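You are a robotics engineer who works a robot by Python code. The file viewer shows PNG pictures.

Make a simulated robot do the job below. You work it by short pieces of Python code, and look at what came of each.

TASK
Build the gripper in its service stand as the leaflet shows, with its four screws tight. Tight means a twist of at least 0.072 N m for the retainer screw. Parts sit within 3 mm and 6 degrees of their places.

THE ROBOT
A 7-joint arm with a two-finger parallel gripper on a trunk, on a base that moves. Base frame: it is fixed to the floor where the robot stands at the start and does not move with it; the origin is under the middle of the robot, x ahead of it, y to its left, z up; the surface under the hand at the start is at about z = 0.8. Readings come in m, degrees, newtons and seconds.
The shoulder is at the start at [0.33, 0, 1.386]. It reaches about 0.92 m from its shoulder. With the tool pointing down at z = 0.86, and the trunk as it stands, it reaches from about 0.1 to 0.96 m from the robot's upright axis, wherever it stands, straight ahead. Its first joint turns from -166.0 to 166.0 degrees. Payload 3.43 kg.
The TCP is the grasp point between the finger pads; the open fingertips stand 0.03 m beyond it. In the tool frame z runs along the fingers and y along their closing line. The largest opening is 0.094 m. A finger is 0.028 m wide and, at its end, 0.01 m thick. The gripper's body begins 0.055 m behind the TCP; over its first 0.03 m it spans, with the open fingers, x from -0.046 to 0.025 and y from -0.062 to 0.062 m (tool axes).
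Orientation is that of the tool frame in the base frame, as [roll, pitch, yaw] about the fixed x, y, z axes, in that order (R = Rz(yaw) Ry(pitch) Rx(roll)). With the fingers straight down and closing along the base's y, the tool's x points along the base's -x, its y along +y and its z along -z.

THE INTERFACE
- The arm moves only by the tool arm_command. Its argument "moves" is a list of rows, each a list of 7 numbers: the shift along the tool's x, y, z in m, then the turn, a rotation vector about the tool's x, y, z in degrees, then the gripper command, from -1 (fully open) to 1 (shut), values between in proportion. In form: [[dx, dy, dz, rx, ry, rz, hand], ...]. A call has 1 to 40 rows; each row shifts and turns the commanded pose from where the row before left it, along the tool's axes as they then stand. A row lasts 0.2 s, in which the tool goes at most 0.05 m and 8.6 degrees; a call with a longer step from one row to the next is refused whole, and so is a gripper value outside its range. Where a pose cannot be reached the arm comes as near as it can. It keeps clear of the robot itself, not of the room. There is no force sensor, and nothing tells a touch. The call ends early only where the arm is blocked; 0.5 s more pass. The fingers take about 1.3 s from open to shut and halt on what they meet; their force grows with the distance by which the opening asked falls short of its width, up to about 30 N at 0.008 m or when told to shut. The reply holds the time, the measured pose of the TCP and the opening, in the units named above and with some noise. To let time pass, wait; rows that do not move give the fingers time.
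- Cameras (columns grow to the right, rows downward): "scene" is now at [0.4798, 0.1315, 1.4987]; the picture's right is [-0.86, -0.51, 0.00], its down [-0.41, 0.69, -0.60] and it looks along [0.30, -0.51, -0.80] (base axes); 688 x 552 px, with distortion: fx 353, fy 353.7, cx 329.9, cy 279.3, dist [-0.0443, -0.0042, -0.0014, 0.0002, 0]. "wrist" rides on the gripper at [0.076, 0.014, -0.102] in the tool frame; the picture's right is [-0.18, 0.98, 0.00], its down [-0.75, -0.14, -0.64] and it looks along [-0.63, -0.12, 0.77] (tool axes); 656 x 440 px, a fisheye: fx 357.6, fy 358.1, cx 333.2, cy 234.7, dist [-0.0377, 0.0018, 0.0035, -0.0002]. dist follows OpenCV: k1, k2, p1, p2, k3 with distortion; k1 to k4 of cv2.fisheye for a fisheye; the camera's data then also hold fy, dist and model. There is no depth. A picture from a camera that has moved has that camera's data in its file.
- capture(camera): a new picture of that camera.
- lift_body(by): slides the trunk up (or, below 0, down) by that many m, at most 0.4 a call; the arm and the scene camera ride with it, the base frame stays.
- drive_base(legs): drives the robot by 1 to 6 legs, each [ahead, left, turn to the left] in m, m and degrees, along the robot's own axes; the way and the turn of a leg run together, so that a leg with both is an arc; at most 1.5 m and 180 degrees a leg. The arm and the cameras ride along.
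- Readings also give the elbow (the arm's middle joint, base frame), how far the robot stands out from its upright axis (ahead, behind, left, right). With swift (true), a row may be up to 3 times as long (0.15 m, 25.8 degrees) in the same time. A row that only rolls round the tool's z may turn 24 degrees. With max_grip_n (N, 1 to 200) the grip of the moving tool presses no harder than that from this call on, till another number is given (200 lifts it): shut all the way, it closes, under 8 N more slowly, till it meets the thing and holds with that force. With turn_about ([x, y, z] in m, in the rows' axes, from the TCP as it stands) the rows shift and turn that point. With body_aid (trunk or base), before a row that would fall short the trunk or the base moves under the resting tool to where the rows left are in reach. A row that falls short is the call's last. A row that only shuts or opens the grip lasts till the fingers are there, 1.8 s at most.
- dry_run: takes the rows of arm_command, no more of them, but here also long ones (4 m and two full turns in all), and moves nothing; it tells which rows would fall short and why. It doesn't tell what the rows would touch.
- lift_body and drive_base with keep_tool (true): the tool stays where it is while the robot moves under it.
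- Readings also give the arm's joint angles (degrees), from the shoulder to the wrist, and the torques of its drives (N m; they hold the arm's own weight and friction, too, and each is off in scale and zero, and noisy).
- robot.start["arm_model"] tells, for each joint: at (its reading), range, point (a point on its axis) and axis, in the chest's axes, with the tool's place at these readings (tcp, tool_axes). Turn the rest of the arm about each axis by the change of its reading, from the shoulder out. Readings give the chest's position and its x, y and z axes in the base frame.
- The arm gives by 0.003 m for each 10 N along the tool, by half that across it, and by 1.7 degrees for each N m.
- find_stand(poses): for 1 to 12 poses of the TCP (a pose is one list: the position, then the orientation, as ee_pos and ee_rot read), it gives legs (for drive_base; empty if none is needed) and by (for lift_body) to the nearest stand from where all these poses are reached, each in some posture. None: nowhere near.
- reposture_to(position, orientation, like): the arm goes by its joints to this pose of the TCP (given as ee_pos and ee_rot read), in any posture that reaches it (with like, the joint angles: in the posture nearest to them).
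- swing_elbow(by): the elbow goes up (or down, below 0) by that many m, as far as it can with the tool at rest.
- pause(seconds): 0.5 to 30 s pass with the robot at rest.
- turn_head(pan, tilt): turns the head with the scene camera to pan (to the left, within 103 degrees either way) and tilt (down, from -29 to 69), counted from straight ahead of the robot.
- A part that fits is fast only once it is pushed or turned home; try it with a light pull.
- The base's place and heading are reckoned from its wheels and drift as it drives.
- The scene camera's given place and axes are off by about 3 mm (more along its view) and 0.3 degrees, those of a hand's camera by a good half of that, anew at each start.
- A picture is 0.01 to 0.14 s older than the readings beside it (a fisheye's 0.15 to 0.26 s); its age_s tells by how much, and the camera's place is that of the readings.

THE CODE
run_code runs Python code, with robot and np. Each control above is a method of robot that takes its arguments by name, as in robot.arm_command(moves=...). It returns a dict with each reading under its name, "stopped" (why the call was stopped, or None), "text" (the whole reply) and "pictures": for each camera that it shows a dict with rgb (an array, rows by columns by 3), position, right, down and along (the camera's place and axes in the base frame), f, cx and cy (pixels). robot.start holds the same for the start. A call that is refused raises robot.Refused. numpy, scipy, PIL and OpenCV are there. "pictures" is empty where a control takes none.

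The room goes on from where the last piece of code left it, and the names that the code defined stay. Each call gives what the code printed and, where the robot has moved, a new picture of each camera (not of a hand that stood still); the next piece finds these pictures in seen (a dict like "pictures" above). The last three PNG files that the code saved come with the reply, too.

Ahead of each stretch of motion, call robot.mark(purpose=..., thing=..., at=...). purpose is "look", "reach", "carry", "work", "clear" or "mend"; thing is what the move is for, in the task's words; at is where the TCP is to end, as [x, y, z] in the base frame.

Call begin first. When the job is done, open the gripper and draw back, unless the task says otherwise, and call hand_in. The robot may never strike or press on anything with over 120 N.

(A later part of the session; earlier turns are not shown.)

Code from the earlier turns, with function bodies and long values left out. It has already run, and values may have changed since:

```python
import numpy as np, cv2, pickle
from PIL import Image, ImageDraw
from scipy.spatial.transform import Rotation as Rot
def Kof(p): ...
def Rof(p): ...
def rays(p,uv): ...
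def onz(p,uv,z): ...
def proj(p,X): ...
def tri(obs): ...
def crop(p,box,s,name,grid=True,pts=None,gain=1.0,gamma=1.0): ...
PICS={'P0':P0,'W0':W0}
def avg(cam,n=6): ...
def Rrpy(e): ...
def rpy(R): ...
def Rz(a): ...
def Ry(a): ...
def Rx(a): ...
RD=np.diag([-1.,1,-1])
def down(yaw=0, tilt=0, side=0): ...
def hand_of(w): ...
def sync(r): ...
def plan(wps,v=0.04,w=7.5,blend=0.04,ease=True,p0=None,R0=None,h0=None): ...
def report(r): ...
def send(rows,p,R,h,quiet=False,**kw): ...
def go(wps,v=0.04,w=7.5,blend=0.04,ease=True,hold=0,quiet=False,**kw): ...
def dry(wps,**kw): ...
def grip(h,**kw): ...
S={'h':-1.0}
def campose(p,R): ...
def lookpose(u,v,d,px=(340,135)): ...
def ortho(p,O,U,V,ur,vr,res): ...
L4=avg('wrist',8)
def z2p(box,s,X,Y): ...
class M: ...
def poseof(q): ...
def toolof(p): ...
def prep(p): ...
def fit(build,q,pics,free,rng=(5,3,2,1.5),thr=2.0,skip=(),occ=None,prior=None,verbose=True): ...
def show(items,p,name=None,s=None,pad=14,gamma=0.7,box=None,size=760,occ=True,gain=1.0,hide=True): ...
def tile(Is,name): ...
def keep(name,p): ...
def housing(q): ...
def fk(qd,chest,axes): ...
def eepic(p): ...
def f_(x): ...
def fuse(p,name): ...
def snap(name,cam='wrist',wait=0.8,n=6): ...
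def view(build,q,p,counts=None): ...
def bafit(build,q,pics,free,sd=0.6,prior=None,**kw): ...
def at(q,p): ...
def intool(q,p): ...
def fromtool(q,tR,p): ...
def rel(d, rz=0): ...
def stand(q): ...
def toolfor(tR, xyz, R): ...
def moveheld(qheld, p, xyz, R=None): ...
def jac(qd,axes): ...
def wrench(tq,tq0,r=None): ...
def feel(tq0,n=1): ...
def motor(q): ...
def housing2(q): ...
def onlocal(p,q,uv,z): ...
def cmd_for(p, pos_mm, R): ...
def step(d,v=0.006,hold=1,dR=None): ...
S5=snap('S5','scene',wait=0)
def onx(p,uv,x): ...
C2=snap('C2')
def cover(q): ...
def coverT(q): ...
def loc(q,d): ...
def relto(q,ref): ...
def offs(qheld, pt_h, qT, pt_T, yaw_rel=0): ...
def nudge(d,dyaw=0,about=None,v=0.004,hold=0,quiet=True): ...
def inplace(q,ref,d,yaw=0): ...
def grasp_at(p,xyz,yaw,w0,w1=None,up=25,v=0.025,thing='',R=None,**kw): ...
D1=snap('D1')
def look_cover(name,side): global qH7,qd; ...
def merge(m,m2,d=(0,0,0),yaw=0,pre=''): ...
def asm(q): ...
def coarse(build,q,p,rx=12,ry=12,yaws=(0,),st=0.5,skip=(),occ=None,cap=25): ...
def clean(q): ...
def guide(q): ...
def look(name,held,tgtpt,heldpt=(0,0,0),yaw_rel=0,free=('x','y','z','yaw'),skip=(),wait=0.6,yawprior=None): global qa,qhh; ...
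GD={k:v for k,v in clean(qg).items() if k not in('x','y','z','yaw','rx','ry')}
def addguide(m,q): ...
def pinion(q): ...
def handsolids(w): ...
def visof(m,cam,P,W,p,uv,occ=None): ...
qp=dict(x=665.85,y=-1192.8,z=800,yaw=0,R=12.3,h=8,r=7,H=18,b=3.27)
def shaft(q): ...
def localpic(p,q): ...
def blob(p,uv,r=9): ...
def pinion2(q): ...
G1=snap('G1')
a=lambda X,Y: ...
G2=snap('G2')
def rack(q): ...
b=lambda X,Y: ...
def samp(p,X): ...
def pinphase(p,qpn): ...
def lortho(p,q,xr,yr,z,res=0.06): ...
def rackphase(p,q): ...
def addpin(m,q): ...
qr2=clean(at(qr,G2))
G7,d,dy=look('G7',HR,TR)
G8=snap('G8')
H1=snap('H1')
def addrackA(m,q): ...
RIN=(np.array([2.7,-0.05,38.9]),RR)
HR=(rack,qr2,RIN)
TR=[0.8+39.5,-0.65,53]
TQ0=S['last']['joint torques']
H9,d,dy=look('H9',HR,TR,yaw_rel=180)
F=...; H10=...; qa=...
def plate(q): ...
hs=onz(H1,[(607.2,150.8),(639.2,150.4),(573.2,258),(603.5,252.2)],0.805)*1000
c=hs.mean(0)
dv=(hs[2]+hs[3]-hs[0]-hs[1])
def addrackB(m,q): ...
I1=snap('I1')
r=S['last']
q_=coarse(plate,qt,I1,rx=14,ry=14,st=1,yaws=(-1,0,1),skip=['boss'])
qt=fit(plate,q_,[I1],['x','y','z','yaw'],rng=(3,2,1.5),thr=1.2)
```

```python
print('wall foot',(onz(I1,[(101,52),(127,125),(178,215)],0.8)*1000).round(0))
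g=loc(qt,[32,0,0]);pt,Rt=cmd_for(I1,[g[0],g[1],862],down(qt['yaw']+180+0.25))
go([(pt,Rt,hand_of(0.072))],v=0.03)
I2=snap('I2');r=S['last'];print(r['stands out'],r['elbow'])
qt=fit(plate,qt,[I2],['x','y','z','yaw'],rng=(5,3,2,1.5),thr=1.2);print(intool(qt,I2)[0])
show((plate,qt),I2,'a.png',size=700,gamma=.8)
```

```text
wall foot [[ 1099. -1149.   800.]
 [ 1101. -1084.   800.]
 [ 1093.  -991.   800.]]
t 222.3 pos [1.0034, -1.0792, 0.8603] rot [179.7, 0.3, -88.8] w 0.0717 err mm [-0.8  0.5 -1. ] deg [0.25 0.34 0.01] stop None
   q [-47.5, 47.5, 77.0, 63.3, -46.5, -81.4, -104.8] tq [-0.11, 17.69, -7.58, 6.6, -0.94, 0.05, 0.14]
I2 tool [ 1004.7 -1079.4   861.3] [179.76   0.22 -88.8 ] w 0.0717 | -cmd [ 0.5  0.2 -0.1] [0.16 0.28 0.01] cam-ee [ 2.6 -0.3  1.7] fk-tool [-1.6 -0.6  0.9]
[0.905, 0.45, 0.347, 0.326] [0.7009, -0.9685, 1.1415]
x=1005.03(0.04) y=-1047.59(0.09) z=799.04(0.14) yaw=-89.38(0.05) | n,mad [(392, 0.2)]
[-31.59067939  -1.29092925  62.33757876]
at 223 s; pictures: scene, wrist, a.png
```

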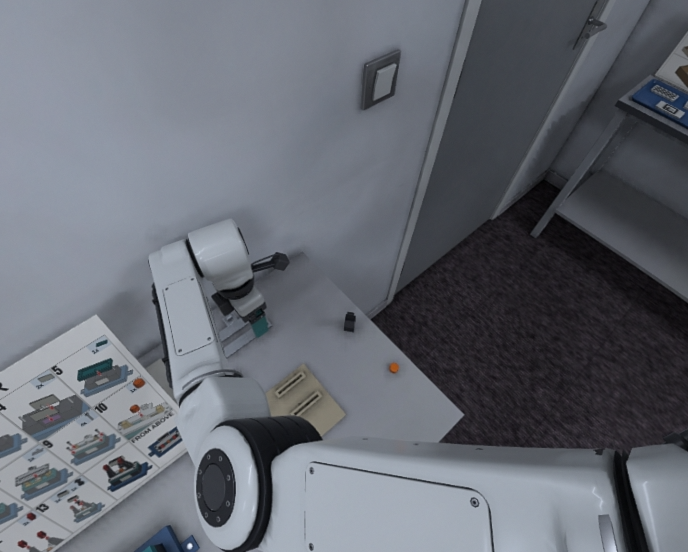

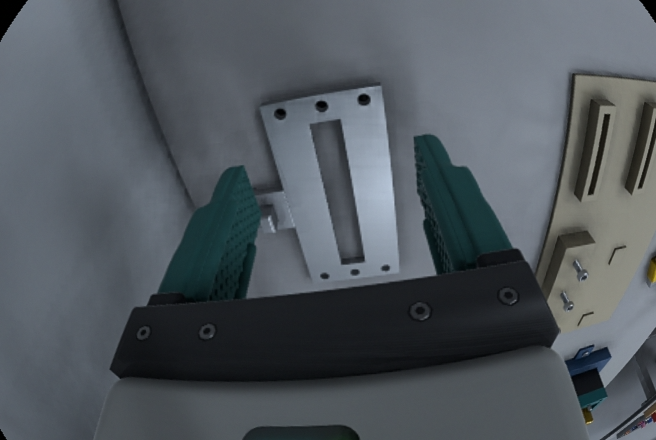

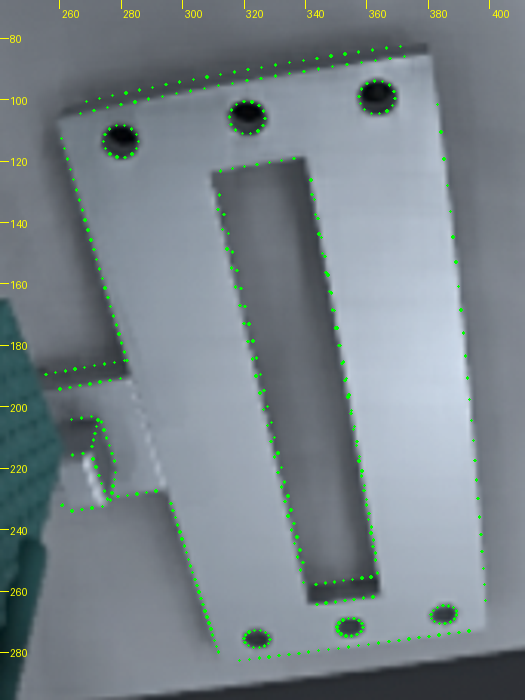

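```python
r=grasp_at(I2,loc(qt,[31.6,0,31.2]),qt['yaw']+180+0.25,0.07,0.068,v=0.015,thing='retainer plate')
if abs(r['width']-0.0575)<0.003:
    robot.mark(purpose='carry',thing='retainer plate',at=[0.74,-0.725,0.894])
    go([(S['p']+[-0.004,0,0.03],None)],v=0.015,quiet=True)
    I3=snap('I3',wait=0.5)
    qt3=fit(plate,fromtool(qt,(np.array([-31.6,0,31.2]),Rz(180.25)@RD),I3),[I3],['x','y','z','yaw','rx','ry'],rng=(5,3,2,1.5),thr=1.2);TIN=intool(qt3,I3);print(TIN[0],np.degrees(Rot.from_matrix(TIN[1]@(Rz(180)@RD).T).as_rotvec()).round(2))
    if abs(S['last']['width']-0.0575)<0.003:
        tg=loc(qa,[31.6,0,74+31+16])/1000
        go([([0.95,-1.075,0.92],None),([0.78,-1.02,0.95],None),(tg+[0,-0.03,0.018],down(90.7)),(tg,None)],v=0.04,blend=0.06)
        I4=snap('I4')
        qt4=fit(plate,fromtool(qt,TIN,I4),[I4],['x','y','z','yaw','rx','ry'],rng=(3,2,1.5),thr=1.2);TIN=intool(qt4,I4);print(TIN[0],np.degrees(Rot.from_matrix(TIN[1]@(Rz(180)@RD).T).as_rotvec()).round(2))
        qa=coarse(asm,qa,I4,rx=10,ry=10,st=.7,occ=[(plate,qt4)])
        qa=fit(asm,qa,[I4],['x','y','z','yaw'],rng=(3,2,1.5),occ=[(plate,qt4)])
        print(offs(qt4,[0,0,0],qa,[0,0,53]))
        show([(asm,qa),(plate,qt4)],I4,'a.png',size=950,gamma=.7)
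```

```text
t 225.7 pos [1.0052, -1.0804, 0.8307] rot [180.0, -0.1, -89.3] w 0.0572 err mm [ 0.3 -1.   0.4] deg [ 0.07  0.28 -0.17] stop None
   q [-45.3, 45.8, 75.7, 57.5, -45.6, -76.9, -101.7] tq [0.4, 18.13, -6.75, 5.69, -0.84, 0.01, 0.04]
I3 tool [ 1000.9 -1079.6   859.9] [179.97  -0.22 -89.35] w 0.0572 | -cmd [ 0.  -0.2 -0.4] [-0.06  0.3  -0.21] cam-ee [ 1.2 -0.4  1.2] fk-tool [-1.1 -0.1  0.5]
x=1000.56(0.09) y=-1047.43(0.25) z=827.88(0.40) yaw=-89.42(0.13) rx=1.16(0.56) ry=-0.91(0.46) | n,mad [(183, 0.22)]
[-32.28585026  -0.04121817  31.87748101] [1.19 0.69 0.07]
t 231.3 pos [0.7394, -0.727, 0.9319] rot [-179.9, 0.3, -89.4] w 0.0572 err mm [-0.8 -1.7  1.3] deg [ 0.3 -0.1 -0.1] stop None
   q [-105.5, 60.8, 93.8, 78.5, -61.6, -80.9, -66.1] tq [-0.14, 18.09, -9.07, 5.15, -1.1, -0.03, 0.02]
I4 tool [ 741.5 -726.9  931.1] [-1.7994e+02  1.7000e-01 -8.9350e+01] w 0.0572 | -cmd [ 1.3 -1.6  0.5] [ 0.17 -0.06 -0.05] cam-ee [1.6 0.3 0.6] fk-tool [-2.8  0.7  0.2]
x=741.25(0.08) y=-694.85(0.21) z=899.27(0.41) yaw=-89.56(0.12) rx=0.91(0.50) ry=-1.17(0.45) | n,mad [(192, 0.26)]
[-31.98371817  -0.0665097   31.92717114] [0.85 1.35 0.2 ]
coarse 2.78 {'x': 740.4, 'y': -694.6, 'yaw': -89.5}
x=740.15(0.11) y=-694.82(0.12) z=811.54(0.42) yaw=-89.68(0.10) | n,mad [(232, 0.33)]
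(array([-1.09671104e+00,  2.61443262e-02, -3.47258023e+01]), -0.12620331203231672)
at 232 s; pictures: scene, wrist, a.png
```

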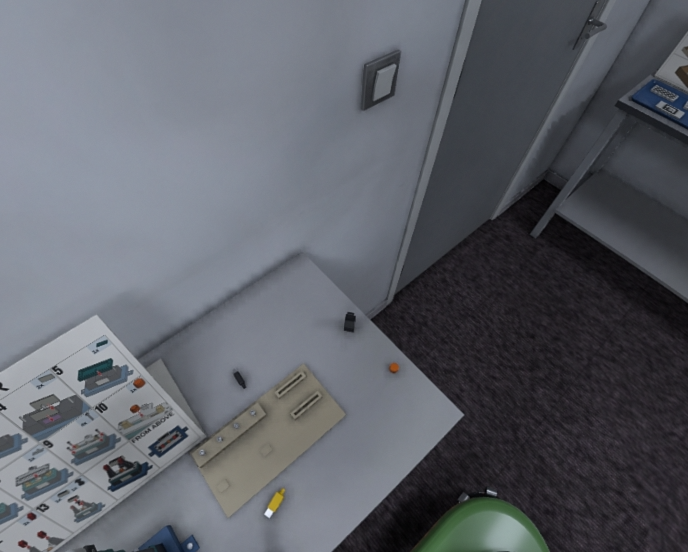

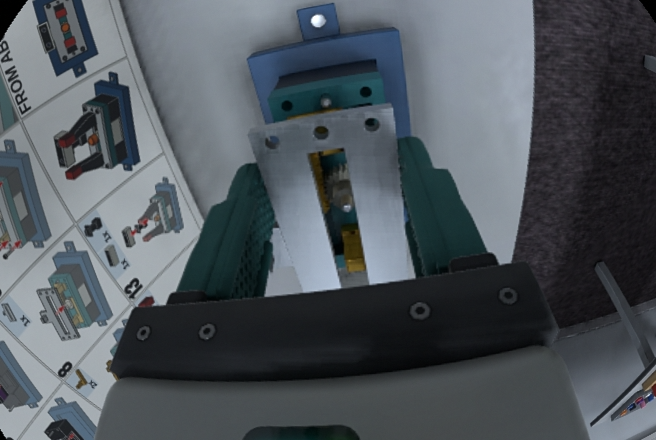

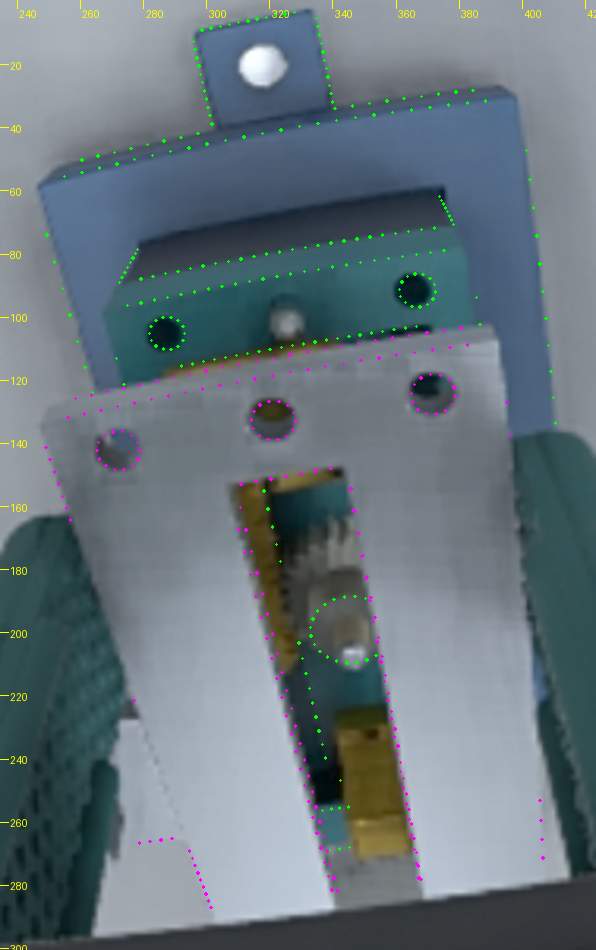

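```python
def gtop(q):
    g=guide(GD);g.e=[e for e in g.e if e[4] in('o','i','h')];m=merge(M(),g,(0,0,38))
    for sg in(-1,1): m.solid(sg*39.4-6,sg*39.4+6,-6,6,50,74)
    return m
def dowel(q): return M().circ(0,0,0,2.05,n=16)
for p,ends in((G8,(-1,1)),(H10,(1,)),(I4,(1,)),(G7,(-1,)),(H9,(1,))):
    occ=[(plate,qt4)] if p is I4 else ([(rack,fromtool(qr2,RIN,p))] if p in(G7,H9) else None) if False else None
    if p is I4: occ=[(plate,qt4)]
    q0=coarse(gtop,qa,p,rx=4,ry=4,occ=occ);qg_=fit(gtop,q0,[p],['x','y','z','yaw'],rng=(2,1.5),occ=occ,verbose=False)
    for sg in ends:
        uv=proj(p,loc(qg_,[56*sg,0,58.6])/1000);b_=blob(p,uv,8)
        print(p['name'],sg,onlocal(p,qg_,[b_],58.6)[0])
    print('  asm frame of guide',relto(qg_,fit(asm,dict(qa,x=qg_['x'],y=qg_['y']),[p],['x','y','z','yaw'],rng=(3,2,1.5),occ=occ,verbose=False)))
q_=fit(plate,fromtool(qt,(np.array([-32,0,31.5]),Rz(180.2)@RD),I4),[I4],['x','y','z','yaw'],rng=(3,2,1.5),thr=1.2);TIN=intool(q_,I4);print(TIN[0])
```

```text
coarse 3.17 {'x': 738.2, 'y': -691.8, 'yaw': -89.7}
G8 -1 [-56.2   0.2  58.6]
G8 1 [58.5 -0.6 58.6]
  asm frame of guide (array([ 0.53, -0.48,  0.04]), -0.01)
coarse 3.27 {'x': 739.2, 'y': -694.8, 'yaw': -89.7}
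H10 1 [56.  -0.2 58.6]
  asm frame of guide (array([ 0.63, -0.45, -0.  ]), 0.02)
coarse 3.22 {'x': 740.2, 'y': -695.3, 'yaw': -89.7}
I4 1 [55.8 -0.2 58.6]
  asm frame of guide (array([ 0.08, -0.06, -1.74]), 0.38)
coarse 2.81 {'x': 737.7, 'y': -692.3, 'yaw': -89.7}
G7 -1 [-56.    0.3  58.6]
  asm frame of guide (array([ 0.4 , -0.54,  0.37]), -0.1)
coarse 2.94 {'x': 739.2, 'y': -694.3, 'yaw': -89.7}
H9 1 [55.6 -0.1 58.6]
  asm frame of guide (array([ 0.56,  0.35, -0.11]), 0.01)
x=740.96(0.08) y=-694.73(0.16) z=900.46(0.37) yaw=-89.26(0.10) | n,mad [(161, 0.3)]
[-32.10769913   0.21676142  30.73795345]
at 232 s; pictures: none, as the robot has not moved
```

```python
def addpin(m,q):
    m.e=[e for e in m.e if e[4] not in('shaft','Hv','Gb')];p_=pinion(qp);p_.e=[e for e in p_.e if e[4] in('top',)];merge(m,p_,(0.2,-0.1,44.5),pre='P')
def addracks(m,q):
    r_=rack(qr2);r_.e=[];merge(m,r_,(-39.35,0.2,51.7),pre='R');merge(m,r_,(39.5,-0.1,51.7),180,pre='R');m.e=[e for e in m.e if e[4] not in('Gg','Gf')]
PLACED=[addguide,addpin,addracks]
qa.update(gx=0,gy=0,sx=qa['sx']-0.6,sy=qa['sy']+0.45)
q_=dict(qa,x=738.6,y=-693.3,z=809.6,G8_y=1,H10_x=1,H10_y=-1,G7_y=0.5,H9_x=.5,H9_y=-1)
q_=bafit(asm,q_,[G8,H10,G7,H9],['x','y','z','yaw','sx','sy','sz','sL','sW'],rng=(3,2,1.5),sd=1.2)
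qa.update({k:q_[k] for k in('sx','sy','sz','sL','sW')})
TIN=(np.array([-32.1,0.1,31.2]),Rz(180.1)@RD);HT=(plate,qt,TIN);qt4=fromtool(qt,TIN,I4)
qa=fit(asm,qa,[I4],['x','y','z','yaw'],rng=(3,2,1.5),occ=[(plate,qt4)],skip=['Ptop'])
d,dy=offs(qt4,[0,0,0],qa,[0,0,53]);print(d,dy)
nudge([d[0],d[1],d[2]+23],0.5*dy,about=[0,32,0],v=0.008)
TQ0=S['last']['joint torques']
F,e=step([0,0,-11],v=0.006,hold=0)
I5,d,dy=look('I5',HT,[0,0,53],skip=['Ptop']);F=feel(TQ0)
show([(asm,qa),(plate,qhh)],I5,'a.png',size=950,gamma=.7)
```

```text
x=738.63(0.61) y=-693.36(0.62) z=809.73(0.62) yaw=-89.51(0.04) sx=-0.98(0.09) sy=-0.20(0.06) sz=2.70(0.55) sL=157.34(0.23) sW=96.07(0.28) G8_x=-0.41(0.61) G8_y=0.76(0.62) G8_z=-0.82(0.62) H10_x=0.78(0.61) H10_y=-0.96(0.62) H10_z=-0.13(0.62) G7_x=-0.96(0.61) G7_y=0.84(0.62) G7_z=0.36(0.64) H9_x=0.58(0.61) H9_y=-0.64(0.62) H9_z=0.58(0.64) | n,mad [(263, 0.16), (314, 0.21), (204, 0.25), (203, 0.21)]
x=739.93(0.17) y=-695.09(0.11) z=810.26(0.36) yaw=-89.29(0.14) | n,mad [(166, 0.2)]
[ -1.15105512  -0.3518618  -36.73507589] 0.1560795767746015
cmd [ 739.1 -725.6  905.9] ee-cmd [ 0.1 -0.3  0.3] w 0.0572 F [ 3.8  3.7 -1.9] M [-0.9   0.68 -0.02]
I5 tool [ 739.8 -725.8  906.6] [-1.799e+02  1.700e-01 -8.940e+01] w 0.0572 | -cmd [ 0.7 -0.2  0.8] [ 0.18 -0.09 -0.18] cam-ee [ 1.7 -0.3  0. ] fk-tool [-2.4  0.4  0.4]
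x=739.67(0.17) y=-694.75(0.10) z=810.85(0.34) yaw=-89.32(0.14) | n,mad [(127, 0.21)]
   corr [  0.22  -1.11 -11.66] 0.18
   F [ 2.2  2.2 -0.9] M [-0.52  0.35  0.04]
at 234 s; pictures: scene, wrist, a.png
```

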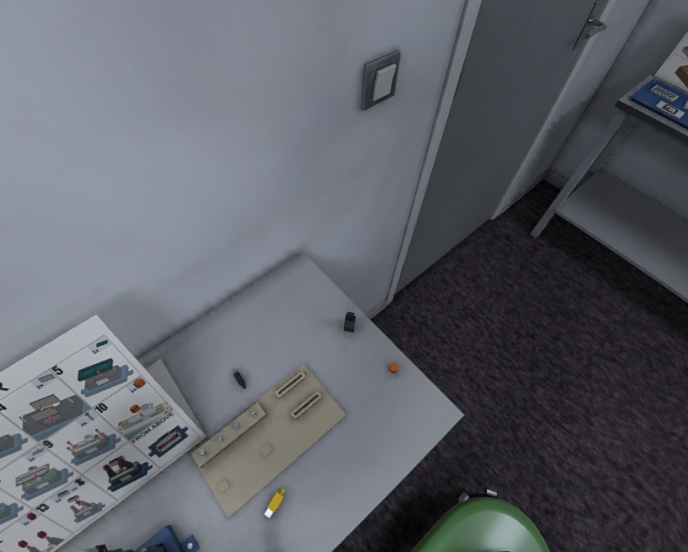

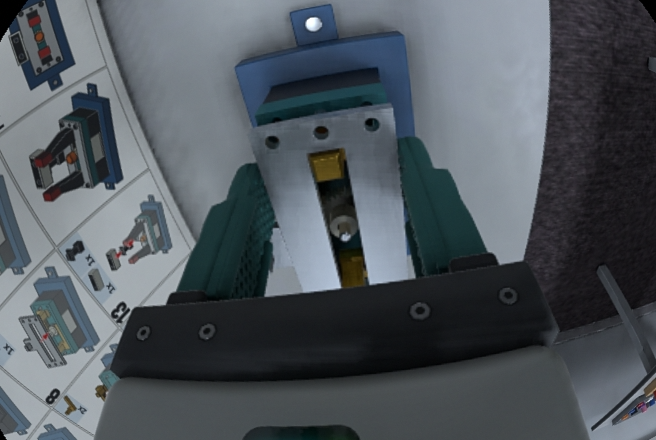

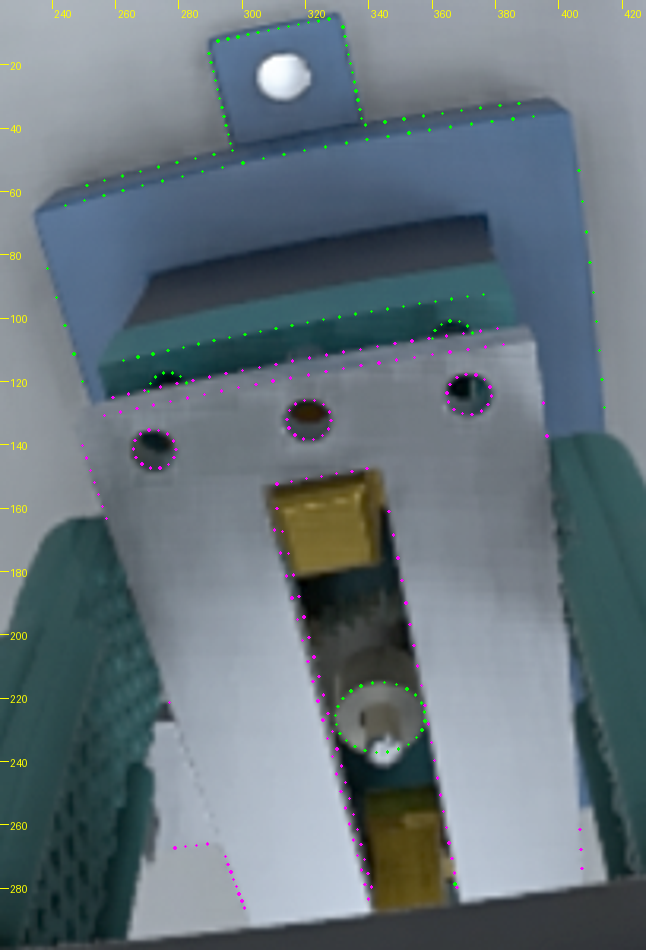

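```python
TQ0=S['last']['joint torques']
F,e=step([0.15,-0.9,-4.0],v=0.003)
I6,d,dy=look('I6',HT,[0,0,53],skip=['Ptop']);F=feel(TQ0)
if F[2]<4:
    F,e=step([0.7*d[0],0.7*d[1],-4.0],v=0.003)
    I7,d,dy=look('I7',HT,[0,0,53],skip=['Ptop']);F=feel(TQ0)
    show([(asm,qa),(plate,qhh)],I7,'a.png',box=(235,70,415,290),s=4.5,gamma=.7)
```

```text
cmd [ 739.2 -726.5  901.9] ee-cmd [ 0.2 -1.3  0.6] w 0.0572 F [-0.6 -0.3  1.3] M [ 0.11 -0.02  0.04]
I6 tool [ 740.3 -727.   902.2] [-1.7986e+02  1.2000e-01 -8.9320e+01] w 0.0572 | -cmd [ 1.  -0.5  0.3] [ 0.12 -0.14 -0.09] cam-ee [ 1.9  1.3 -0.7] fk-tool [-2.5 -0.3 -0.1]
x=739.88(0.27) y=-694.96(0.20) z=811.63(0.62) yaw=-89.35(0.19) | n,mad [(114, 0.29)]
   corr [ 0.01 -0.09 -6.4 ] 0.07
   F [ 0.5 -0.   0.5] M [0.06 0.16 0.04]
cmd [ 739.3 -726.6  897.9] ee-cmd [-0.7 -0.3  0.4] w 0.0572 F [-0.3  0.5  1.2] M [-0.11  0.03 -0.04]
I7 tool [ 740.2 -726.3  898.2] [-1.7986e+02  1.2000e-01 -8.9300e+01] w 0.0572 | -cmd [1.  0.3 0.4] [ 0.13 -0.13 -0.08] cam-ee [ 3.   1.4 -0.4] fk-tool [-2.  -0.7  0.1]
x=739.62(0.23) y=-694.33(0.14) z=811.01(0.42) yaw=-89.26(0.17) | n,mad [(113, 0.25)]
   corr [-0.16 -0.18 -3.07] 0.14
   F [0.9 0.9 0. ] M [-0.15  0.21 -0.03]
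at 237 s; pictures: scene, wrist, a.png
```

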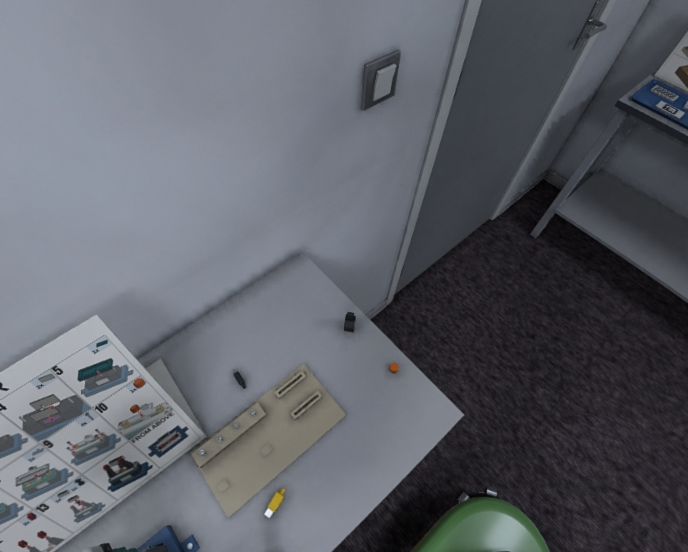

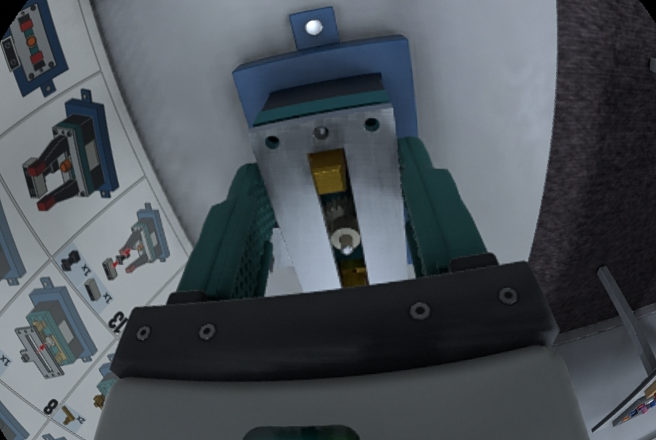

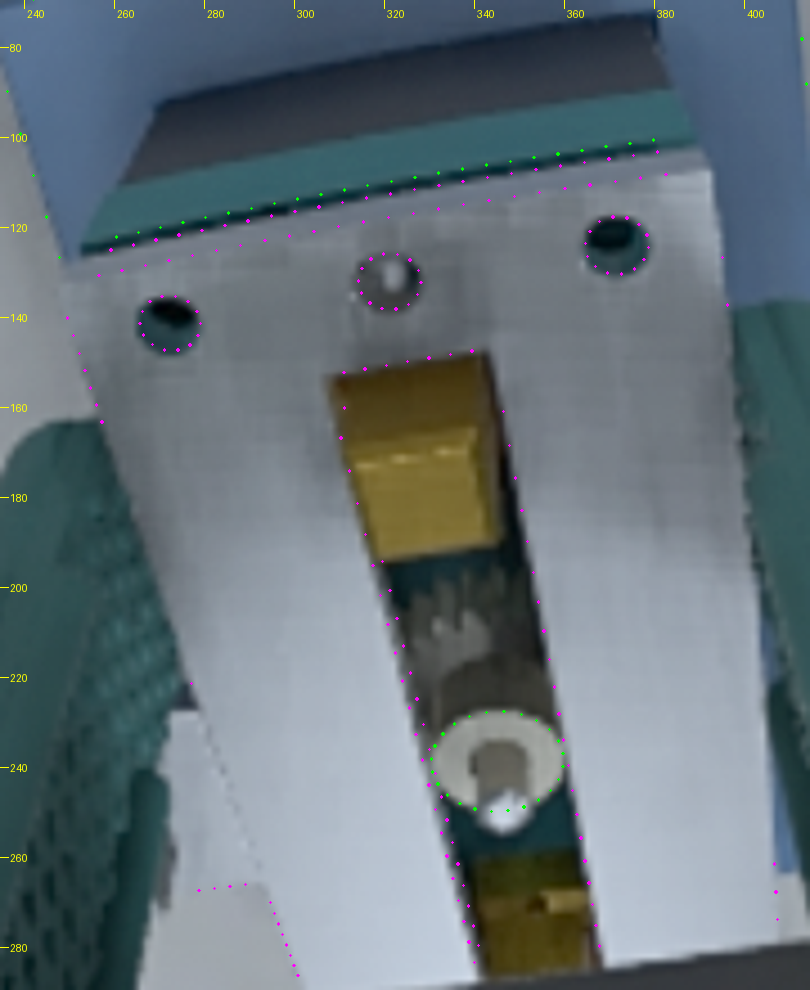

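```python
robot.mark(purpose='work',thing='retainer plate',at=[0.739,-0.7266,0.894])
F,e=step([0,-0.1,-9.5],v=0.003)
I8,d,dy=look('I8',HT,[0,0,53],skip=['Ptop']);F=feel(TQ0)
q_=fit(plate,qhh,[I8],['x','y','z','yaw','rx','ry'],rng=(3,2,1.5),thr=1.2,skip=['p','b','ib']);print(relto(q_,qa))
if d[2]>-1.2 and F[2]>6:
    F,e=step([0,0,F[2]/2.6-0.5],v=0.006,hold=0)
    robot.mark(purpose='clear',thing='retainer plate',at=[0.739,-0.705,0.945])
    grip(hand_of(0.072),quiet=True)
    go([(S['p']+[0,0,0.03],None),([0.739,-0.705,0.945],None)],v=0.025,quiet=True)
    I9=snap('I9')
    qP=fit(plate,inplace(qt,qa,[0,0,53]),[I9],['x','y','z','yaw'],rng=(4,3,2,1.5),thr=1.2,skip=['p','b','ib'])
    qa=fit(asm,qa,[I9],['x','y','z','yaw'],rng=(3,2,1.5),occ=[(plate,qP)]);print(relto(qP,qa))
    show([(asm,qa),(plate,qP)],I9,'a.png',size=1000,gamma=.7)
```

```text
cmd [ 739.3 -726.7  888.4] ee-cmd [-0.5 -0.1  4.8] w 0.0572 F [-4.6 -4.  15.4] M [ 0.58 -0.38  0.12]
I8 tool [ 740.6 -726.4  893.4] [-1.7999e+02 -1.0000e-01 -8.9230e+01] w 0.0572 | -cmd [1.3 0.3 5.1] [-0.1  -0.01 -0.01] cam-ee [3.6 0.7 0.5] fk-tool [-2.2 -1.2  0.1]
x=739.51(0.14) y=-695.05(0.12) z=811.74(0.41) yaw=-89.12(0.10) | n,mad [(121, 0.26)]
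   corr [-0.55 -0.66  2.55] 0.21
   F [-1.3 -1.  14.2] M [-0.4   0.31 -0.16]
x=739.99(0.13) y=-694.62(0.24) z=862.20(0.51) yaw=-89.24(0.13) rx=-0.13(0.75) ry=-0.82(0.44) | n,mad [(123, 0.22)]
(array([-0.43,  0.48, 50.46]), -0.12)
cmd [ 739.3 -726.7  893.3] ee-cmd [-0.5  0.  -0.1] w 0.0572 F [1.5 1.3 1.2] M [-0.47  0.32 -0.02]
I9 tool [ 739.9 -702.8  944.3] [-1.800e+02 -1.100e-01 -8.937e+01] w 0.0722 | -cmd [ 0.9  2.2 -0.7] [-0.11 -0.   -0.15] cam-ee [3.9 0.3 0.5] fk-tool [-1.6 -1.9 -0.1]
x=739.35(0.04) y=-693.07(0.08) z=863.18(0.17) yaw=-89.30(0.05) | n,mad [(309, 0.18)]
x=738.95(0.07) y=-695.51(0.09) z=809.91(0.43) yaw=-89.33(0.10) | n,mad [(137, 0.2)]
(array([-2.44,  0.43, 53.27]), 0.03)
at 242 s; pictures: scene, wrist, a.png
```

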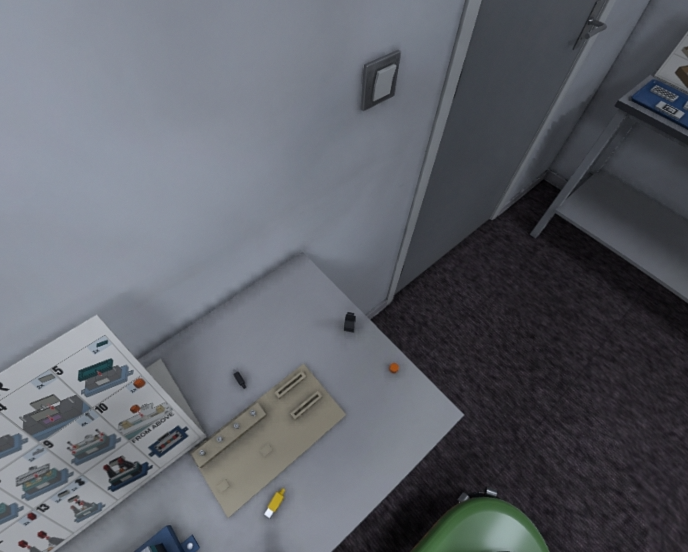

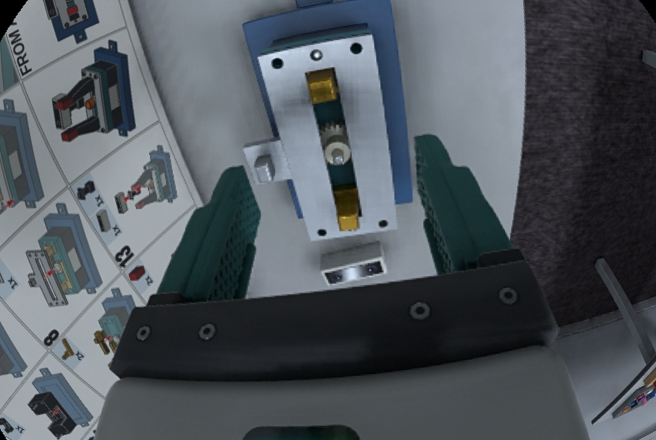

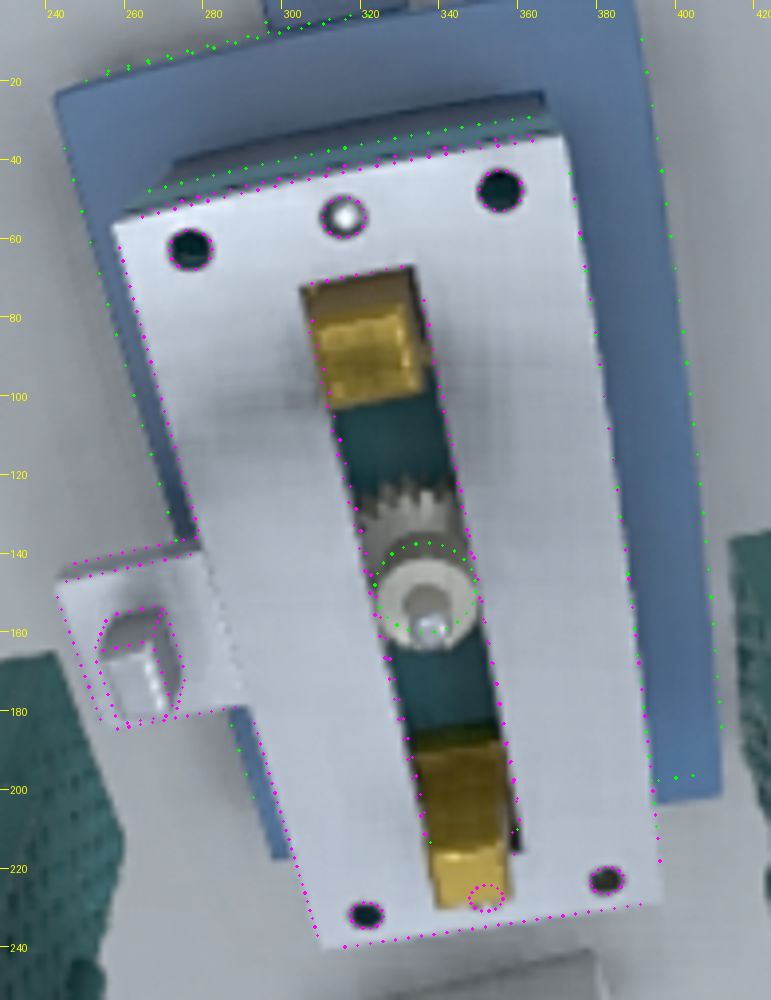

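```python
TD={k:v for k,v in clean(qt).items() if k not in('x','y','z','yaw','rx','ry')}
EXTRA=[]
def top(q):
    m=plate(TD);m.e=[e for e in m.e if e[4] not in('b','ib','p','bossb')+tuple(q.get('hide',()))]
    m.solid(-62,62,-29,29,-53,0)
    s=stand(dict(L=q['sL'],W=q['sW'],H=18,l=126,w=60,d=8,tw=24.4,tl=22.2,th=4));s.e=[e for e in s.e if e[4]=='o'];merge(m,s,(q['sx'],q['sy'],-53+7.4-18),pre='s')
    for sg,k in((-1,'pa'),(1,'pb')):
        x=sg*q[k];m.solid(x-5.7,x+5.7,-5.8,5.8,0,20.2)
    m.cyl(0.2,0,7,0,9.5,sil=False);m.cyl(0.2,0,3,0,17,sil=False)
    for f in EXTRA: f(m,q)
    return m
qT=dict(x=qP['x'],y=qP['y'],z=qP['z'],yaw=qP['yaw'],sL=159,sW=94,sx=-0.5,sy=0,pa=39.35,pb=39.5)
qT=fit(top,qT,[I9],['x','y','z','yaw','sL','sW','sx','sy'],rng=(4,3,2,1.5),thr=1.2)
def screw(q):
    # origin: centre of the head's top
    m=M();m.cyl(0,0,q['R'],-q['hh'],-0.5,n=3,tag='hs');m.circ(0,0,-0.5,q['R'],n=20,tag='ht');m.circ(0,0,-q['hh'],q['R'],n=16,tag='hb');m.circ(0,0,0,q['rr'],n=12,tag='rec')
    m.cyl(0,0,q['r'],-q['hh']-q['len'],-q['hh']-1,n=8,tag='sh');return m
ob=[[(G1,(426,30.3)),(G2,(459.5,143))],[(G1,(432.3,90)),(H1,(449.8,36))],[(G1,(436,145.5)),(H1,(452.3,101))],[(G1,(437.5,194)),(H1,(451,161))]]
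for o in ob: print(tri(o))
tile([crop(G2,(440,118,480,158),12,None,gain=1.4),crop(H1,(430,82,470,122),12,None,gain=1.4),crop(I2,(553,252,603,317),9,None,gain=1.4)],'a.png')
tile([crop(L4,(0,0,130,80),9,None,gain=1.3)],'b.png')
```

```text
x=739.35(0.04) y=-693.07(0.08) z=863.18(0.17) yaw=-89.31(0.05) sL=158.73(0.44) sW=93.98(0.20) sx=-0.51(0.22) sy=-0.83(0.10) | n,mad [(354, 0.19)]
(array([ 0.84055877, -0.8734255 ,  0.83326228]), [array([ 0.1, -0. ]), array([-0.2,  0. ])])
(array([ 0.84191845, -0.90904912,  0.83051636]), [array([0.8, 0.3]), array([-0.9, -0.4])])
(array([ 0.84055474, -0.94117292,  0.83713058]), [array([0.6, 0.3]), array([-0.7, -0.4])])
(array([ 0.84030957, -0.97461624,  0.83844001]), [array([0.3, 0.2]), array([-0.4, -0.3])])
at 242 s; pictures: a.png, b.png
```

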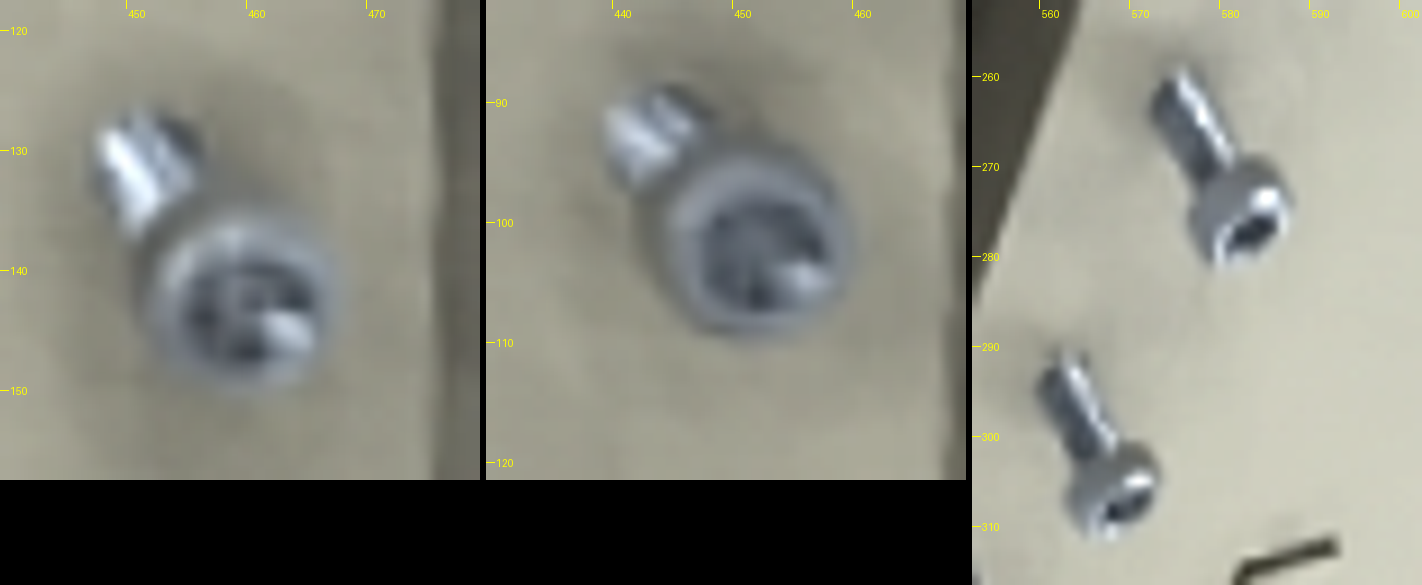

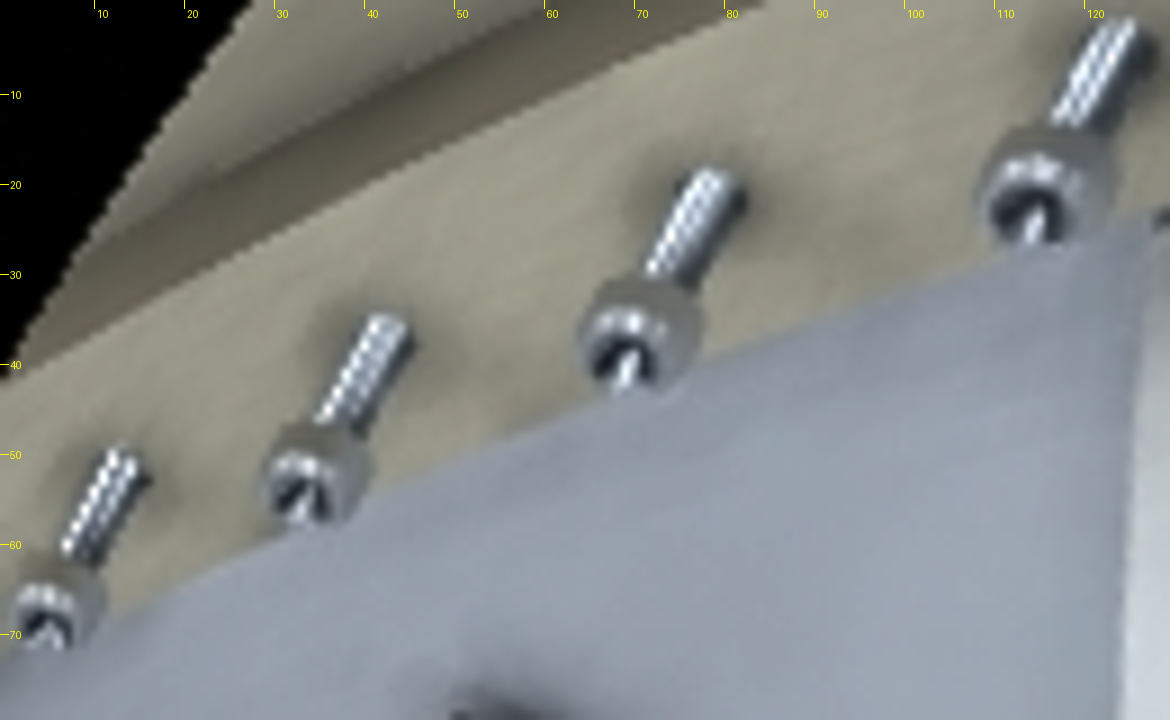

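```python
import inspect
Image.fromarray(PICS['I9']['rgb']).resize((1312,880),Image.LANCZOS).save('a.png')
p=robot.capture(camera='scene')['pictures']['scene']
Image.fromarray(p['rgb']).resize((1376,1104),Image.LANCZOS).save('b.png')
Image.fromarray(PICS['L3']['rgb']).resize((1312,880),Image.LANCZOS).save('c.png')
print(S['last']['text'])
print(qT)
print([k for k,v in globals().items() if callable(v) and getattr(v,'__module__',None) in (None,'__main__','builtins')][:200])
```

```text
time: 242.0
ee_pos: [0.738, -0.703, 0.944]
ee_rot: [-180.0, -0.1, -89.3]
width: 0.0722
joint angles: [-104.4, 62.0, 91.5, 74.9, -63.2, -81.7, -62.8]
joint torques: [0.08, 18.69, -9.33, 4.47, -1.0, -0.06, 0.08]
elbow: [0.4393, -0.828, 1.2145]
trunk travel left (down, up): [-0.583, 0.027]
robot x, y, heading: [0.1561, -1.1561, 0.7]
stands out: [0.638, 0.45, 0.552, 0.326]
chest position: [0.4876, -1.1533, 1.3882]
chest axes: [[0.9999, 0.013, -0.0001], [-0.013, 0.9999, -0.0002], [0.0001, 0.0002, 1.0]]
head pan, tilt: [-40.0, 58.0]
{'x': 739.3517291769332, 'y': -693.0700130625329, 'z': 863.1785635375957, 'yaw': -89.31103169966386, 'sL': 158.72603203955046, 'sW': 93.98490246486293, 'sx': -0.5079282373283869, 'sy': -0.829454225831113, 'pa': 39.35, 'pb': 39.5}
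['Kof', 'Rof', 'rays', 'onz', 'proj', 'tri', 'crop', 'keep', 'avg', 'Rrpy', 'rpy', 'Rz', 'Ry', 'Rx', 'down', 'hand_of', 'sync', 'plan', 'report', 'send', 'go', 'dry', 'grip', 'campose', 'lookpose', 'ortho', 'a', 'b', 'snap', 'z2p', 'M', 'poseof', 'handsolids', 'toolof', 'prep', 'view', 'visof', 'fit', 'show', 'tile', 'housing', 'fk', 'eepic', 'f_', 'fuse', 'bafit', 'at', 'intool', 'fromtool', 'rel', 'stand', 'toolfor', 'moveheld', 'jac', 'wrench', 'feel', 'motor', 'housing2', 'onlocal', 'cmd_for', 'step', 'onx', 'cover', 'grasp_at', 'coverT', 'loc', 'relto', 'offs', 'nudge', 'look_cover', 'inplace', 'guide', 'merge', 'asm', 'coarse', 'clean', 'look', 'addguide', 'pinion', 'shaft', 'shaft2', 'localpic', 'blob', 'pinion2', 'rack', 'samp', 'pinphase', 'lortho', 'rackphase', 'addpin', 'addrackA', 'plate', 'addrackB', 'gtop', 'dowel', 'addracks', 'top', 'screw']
at 242 s; pictures: a.png, b.png, c.png
```

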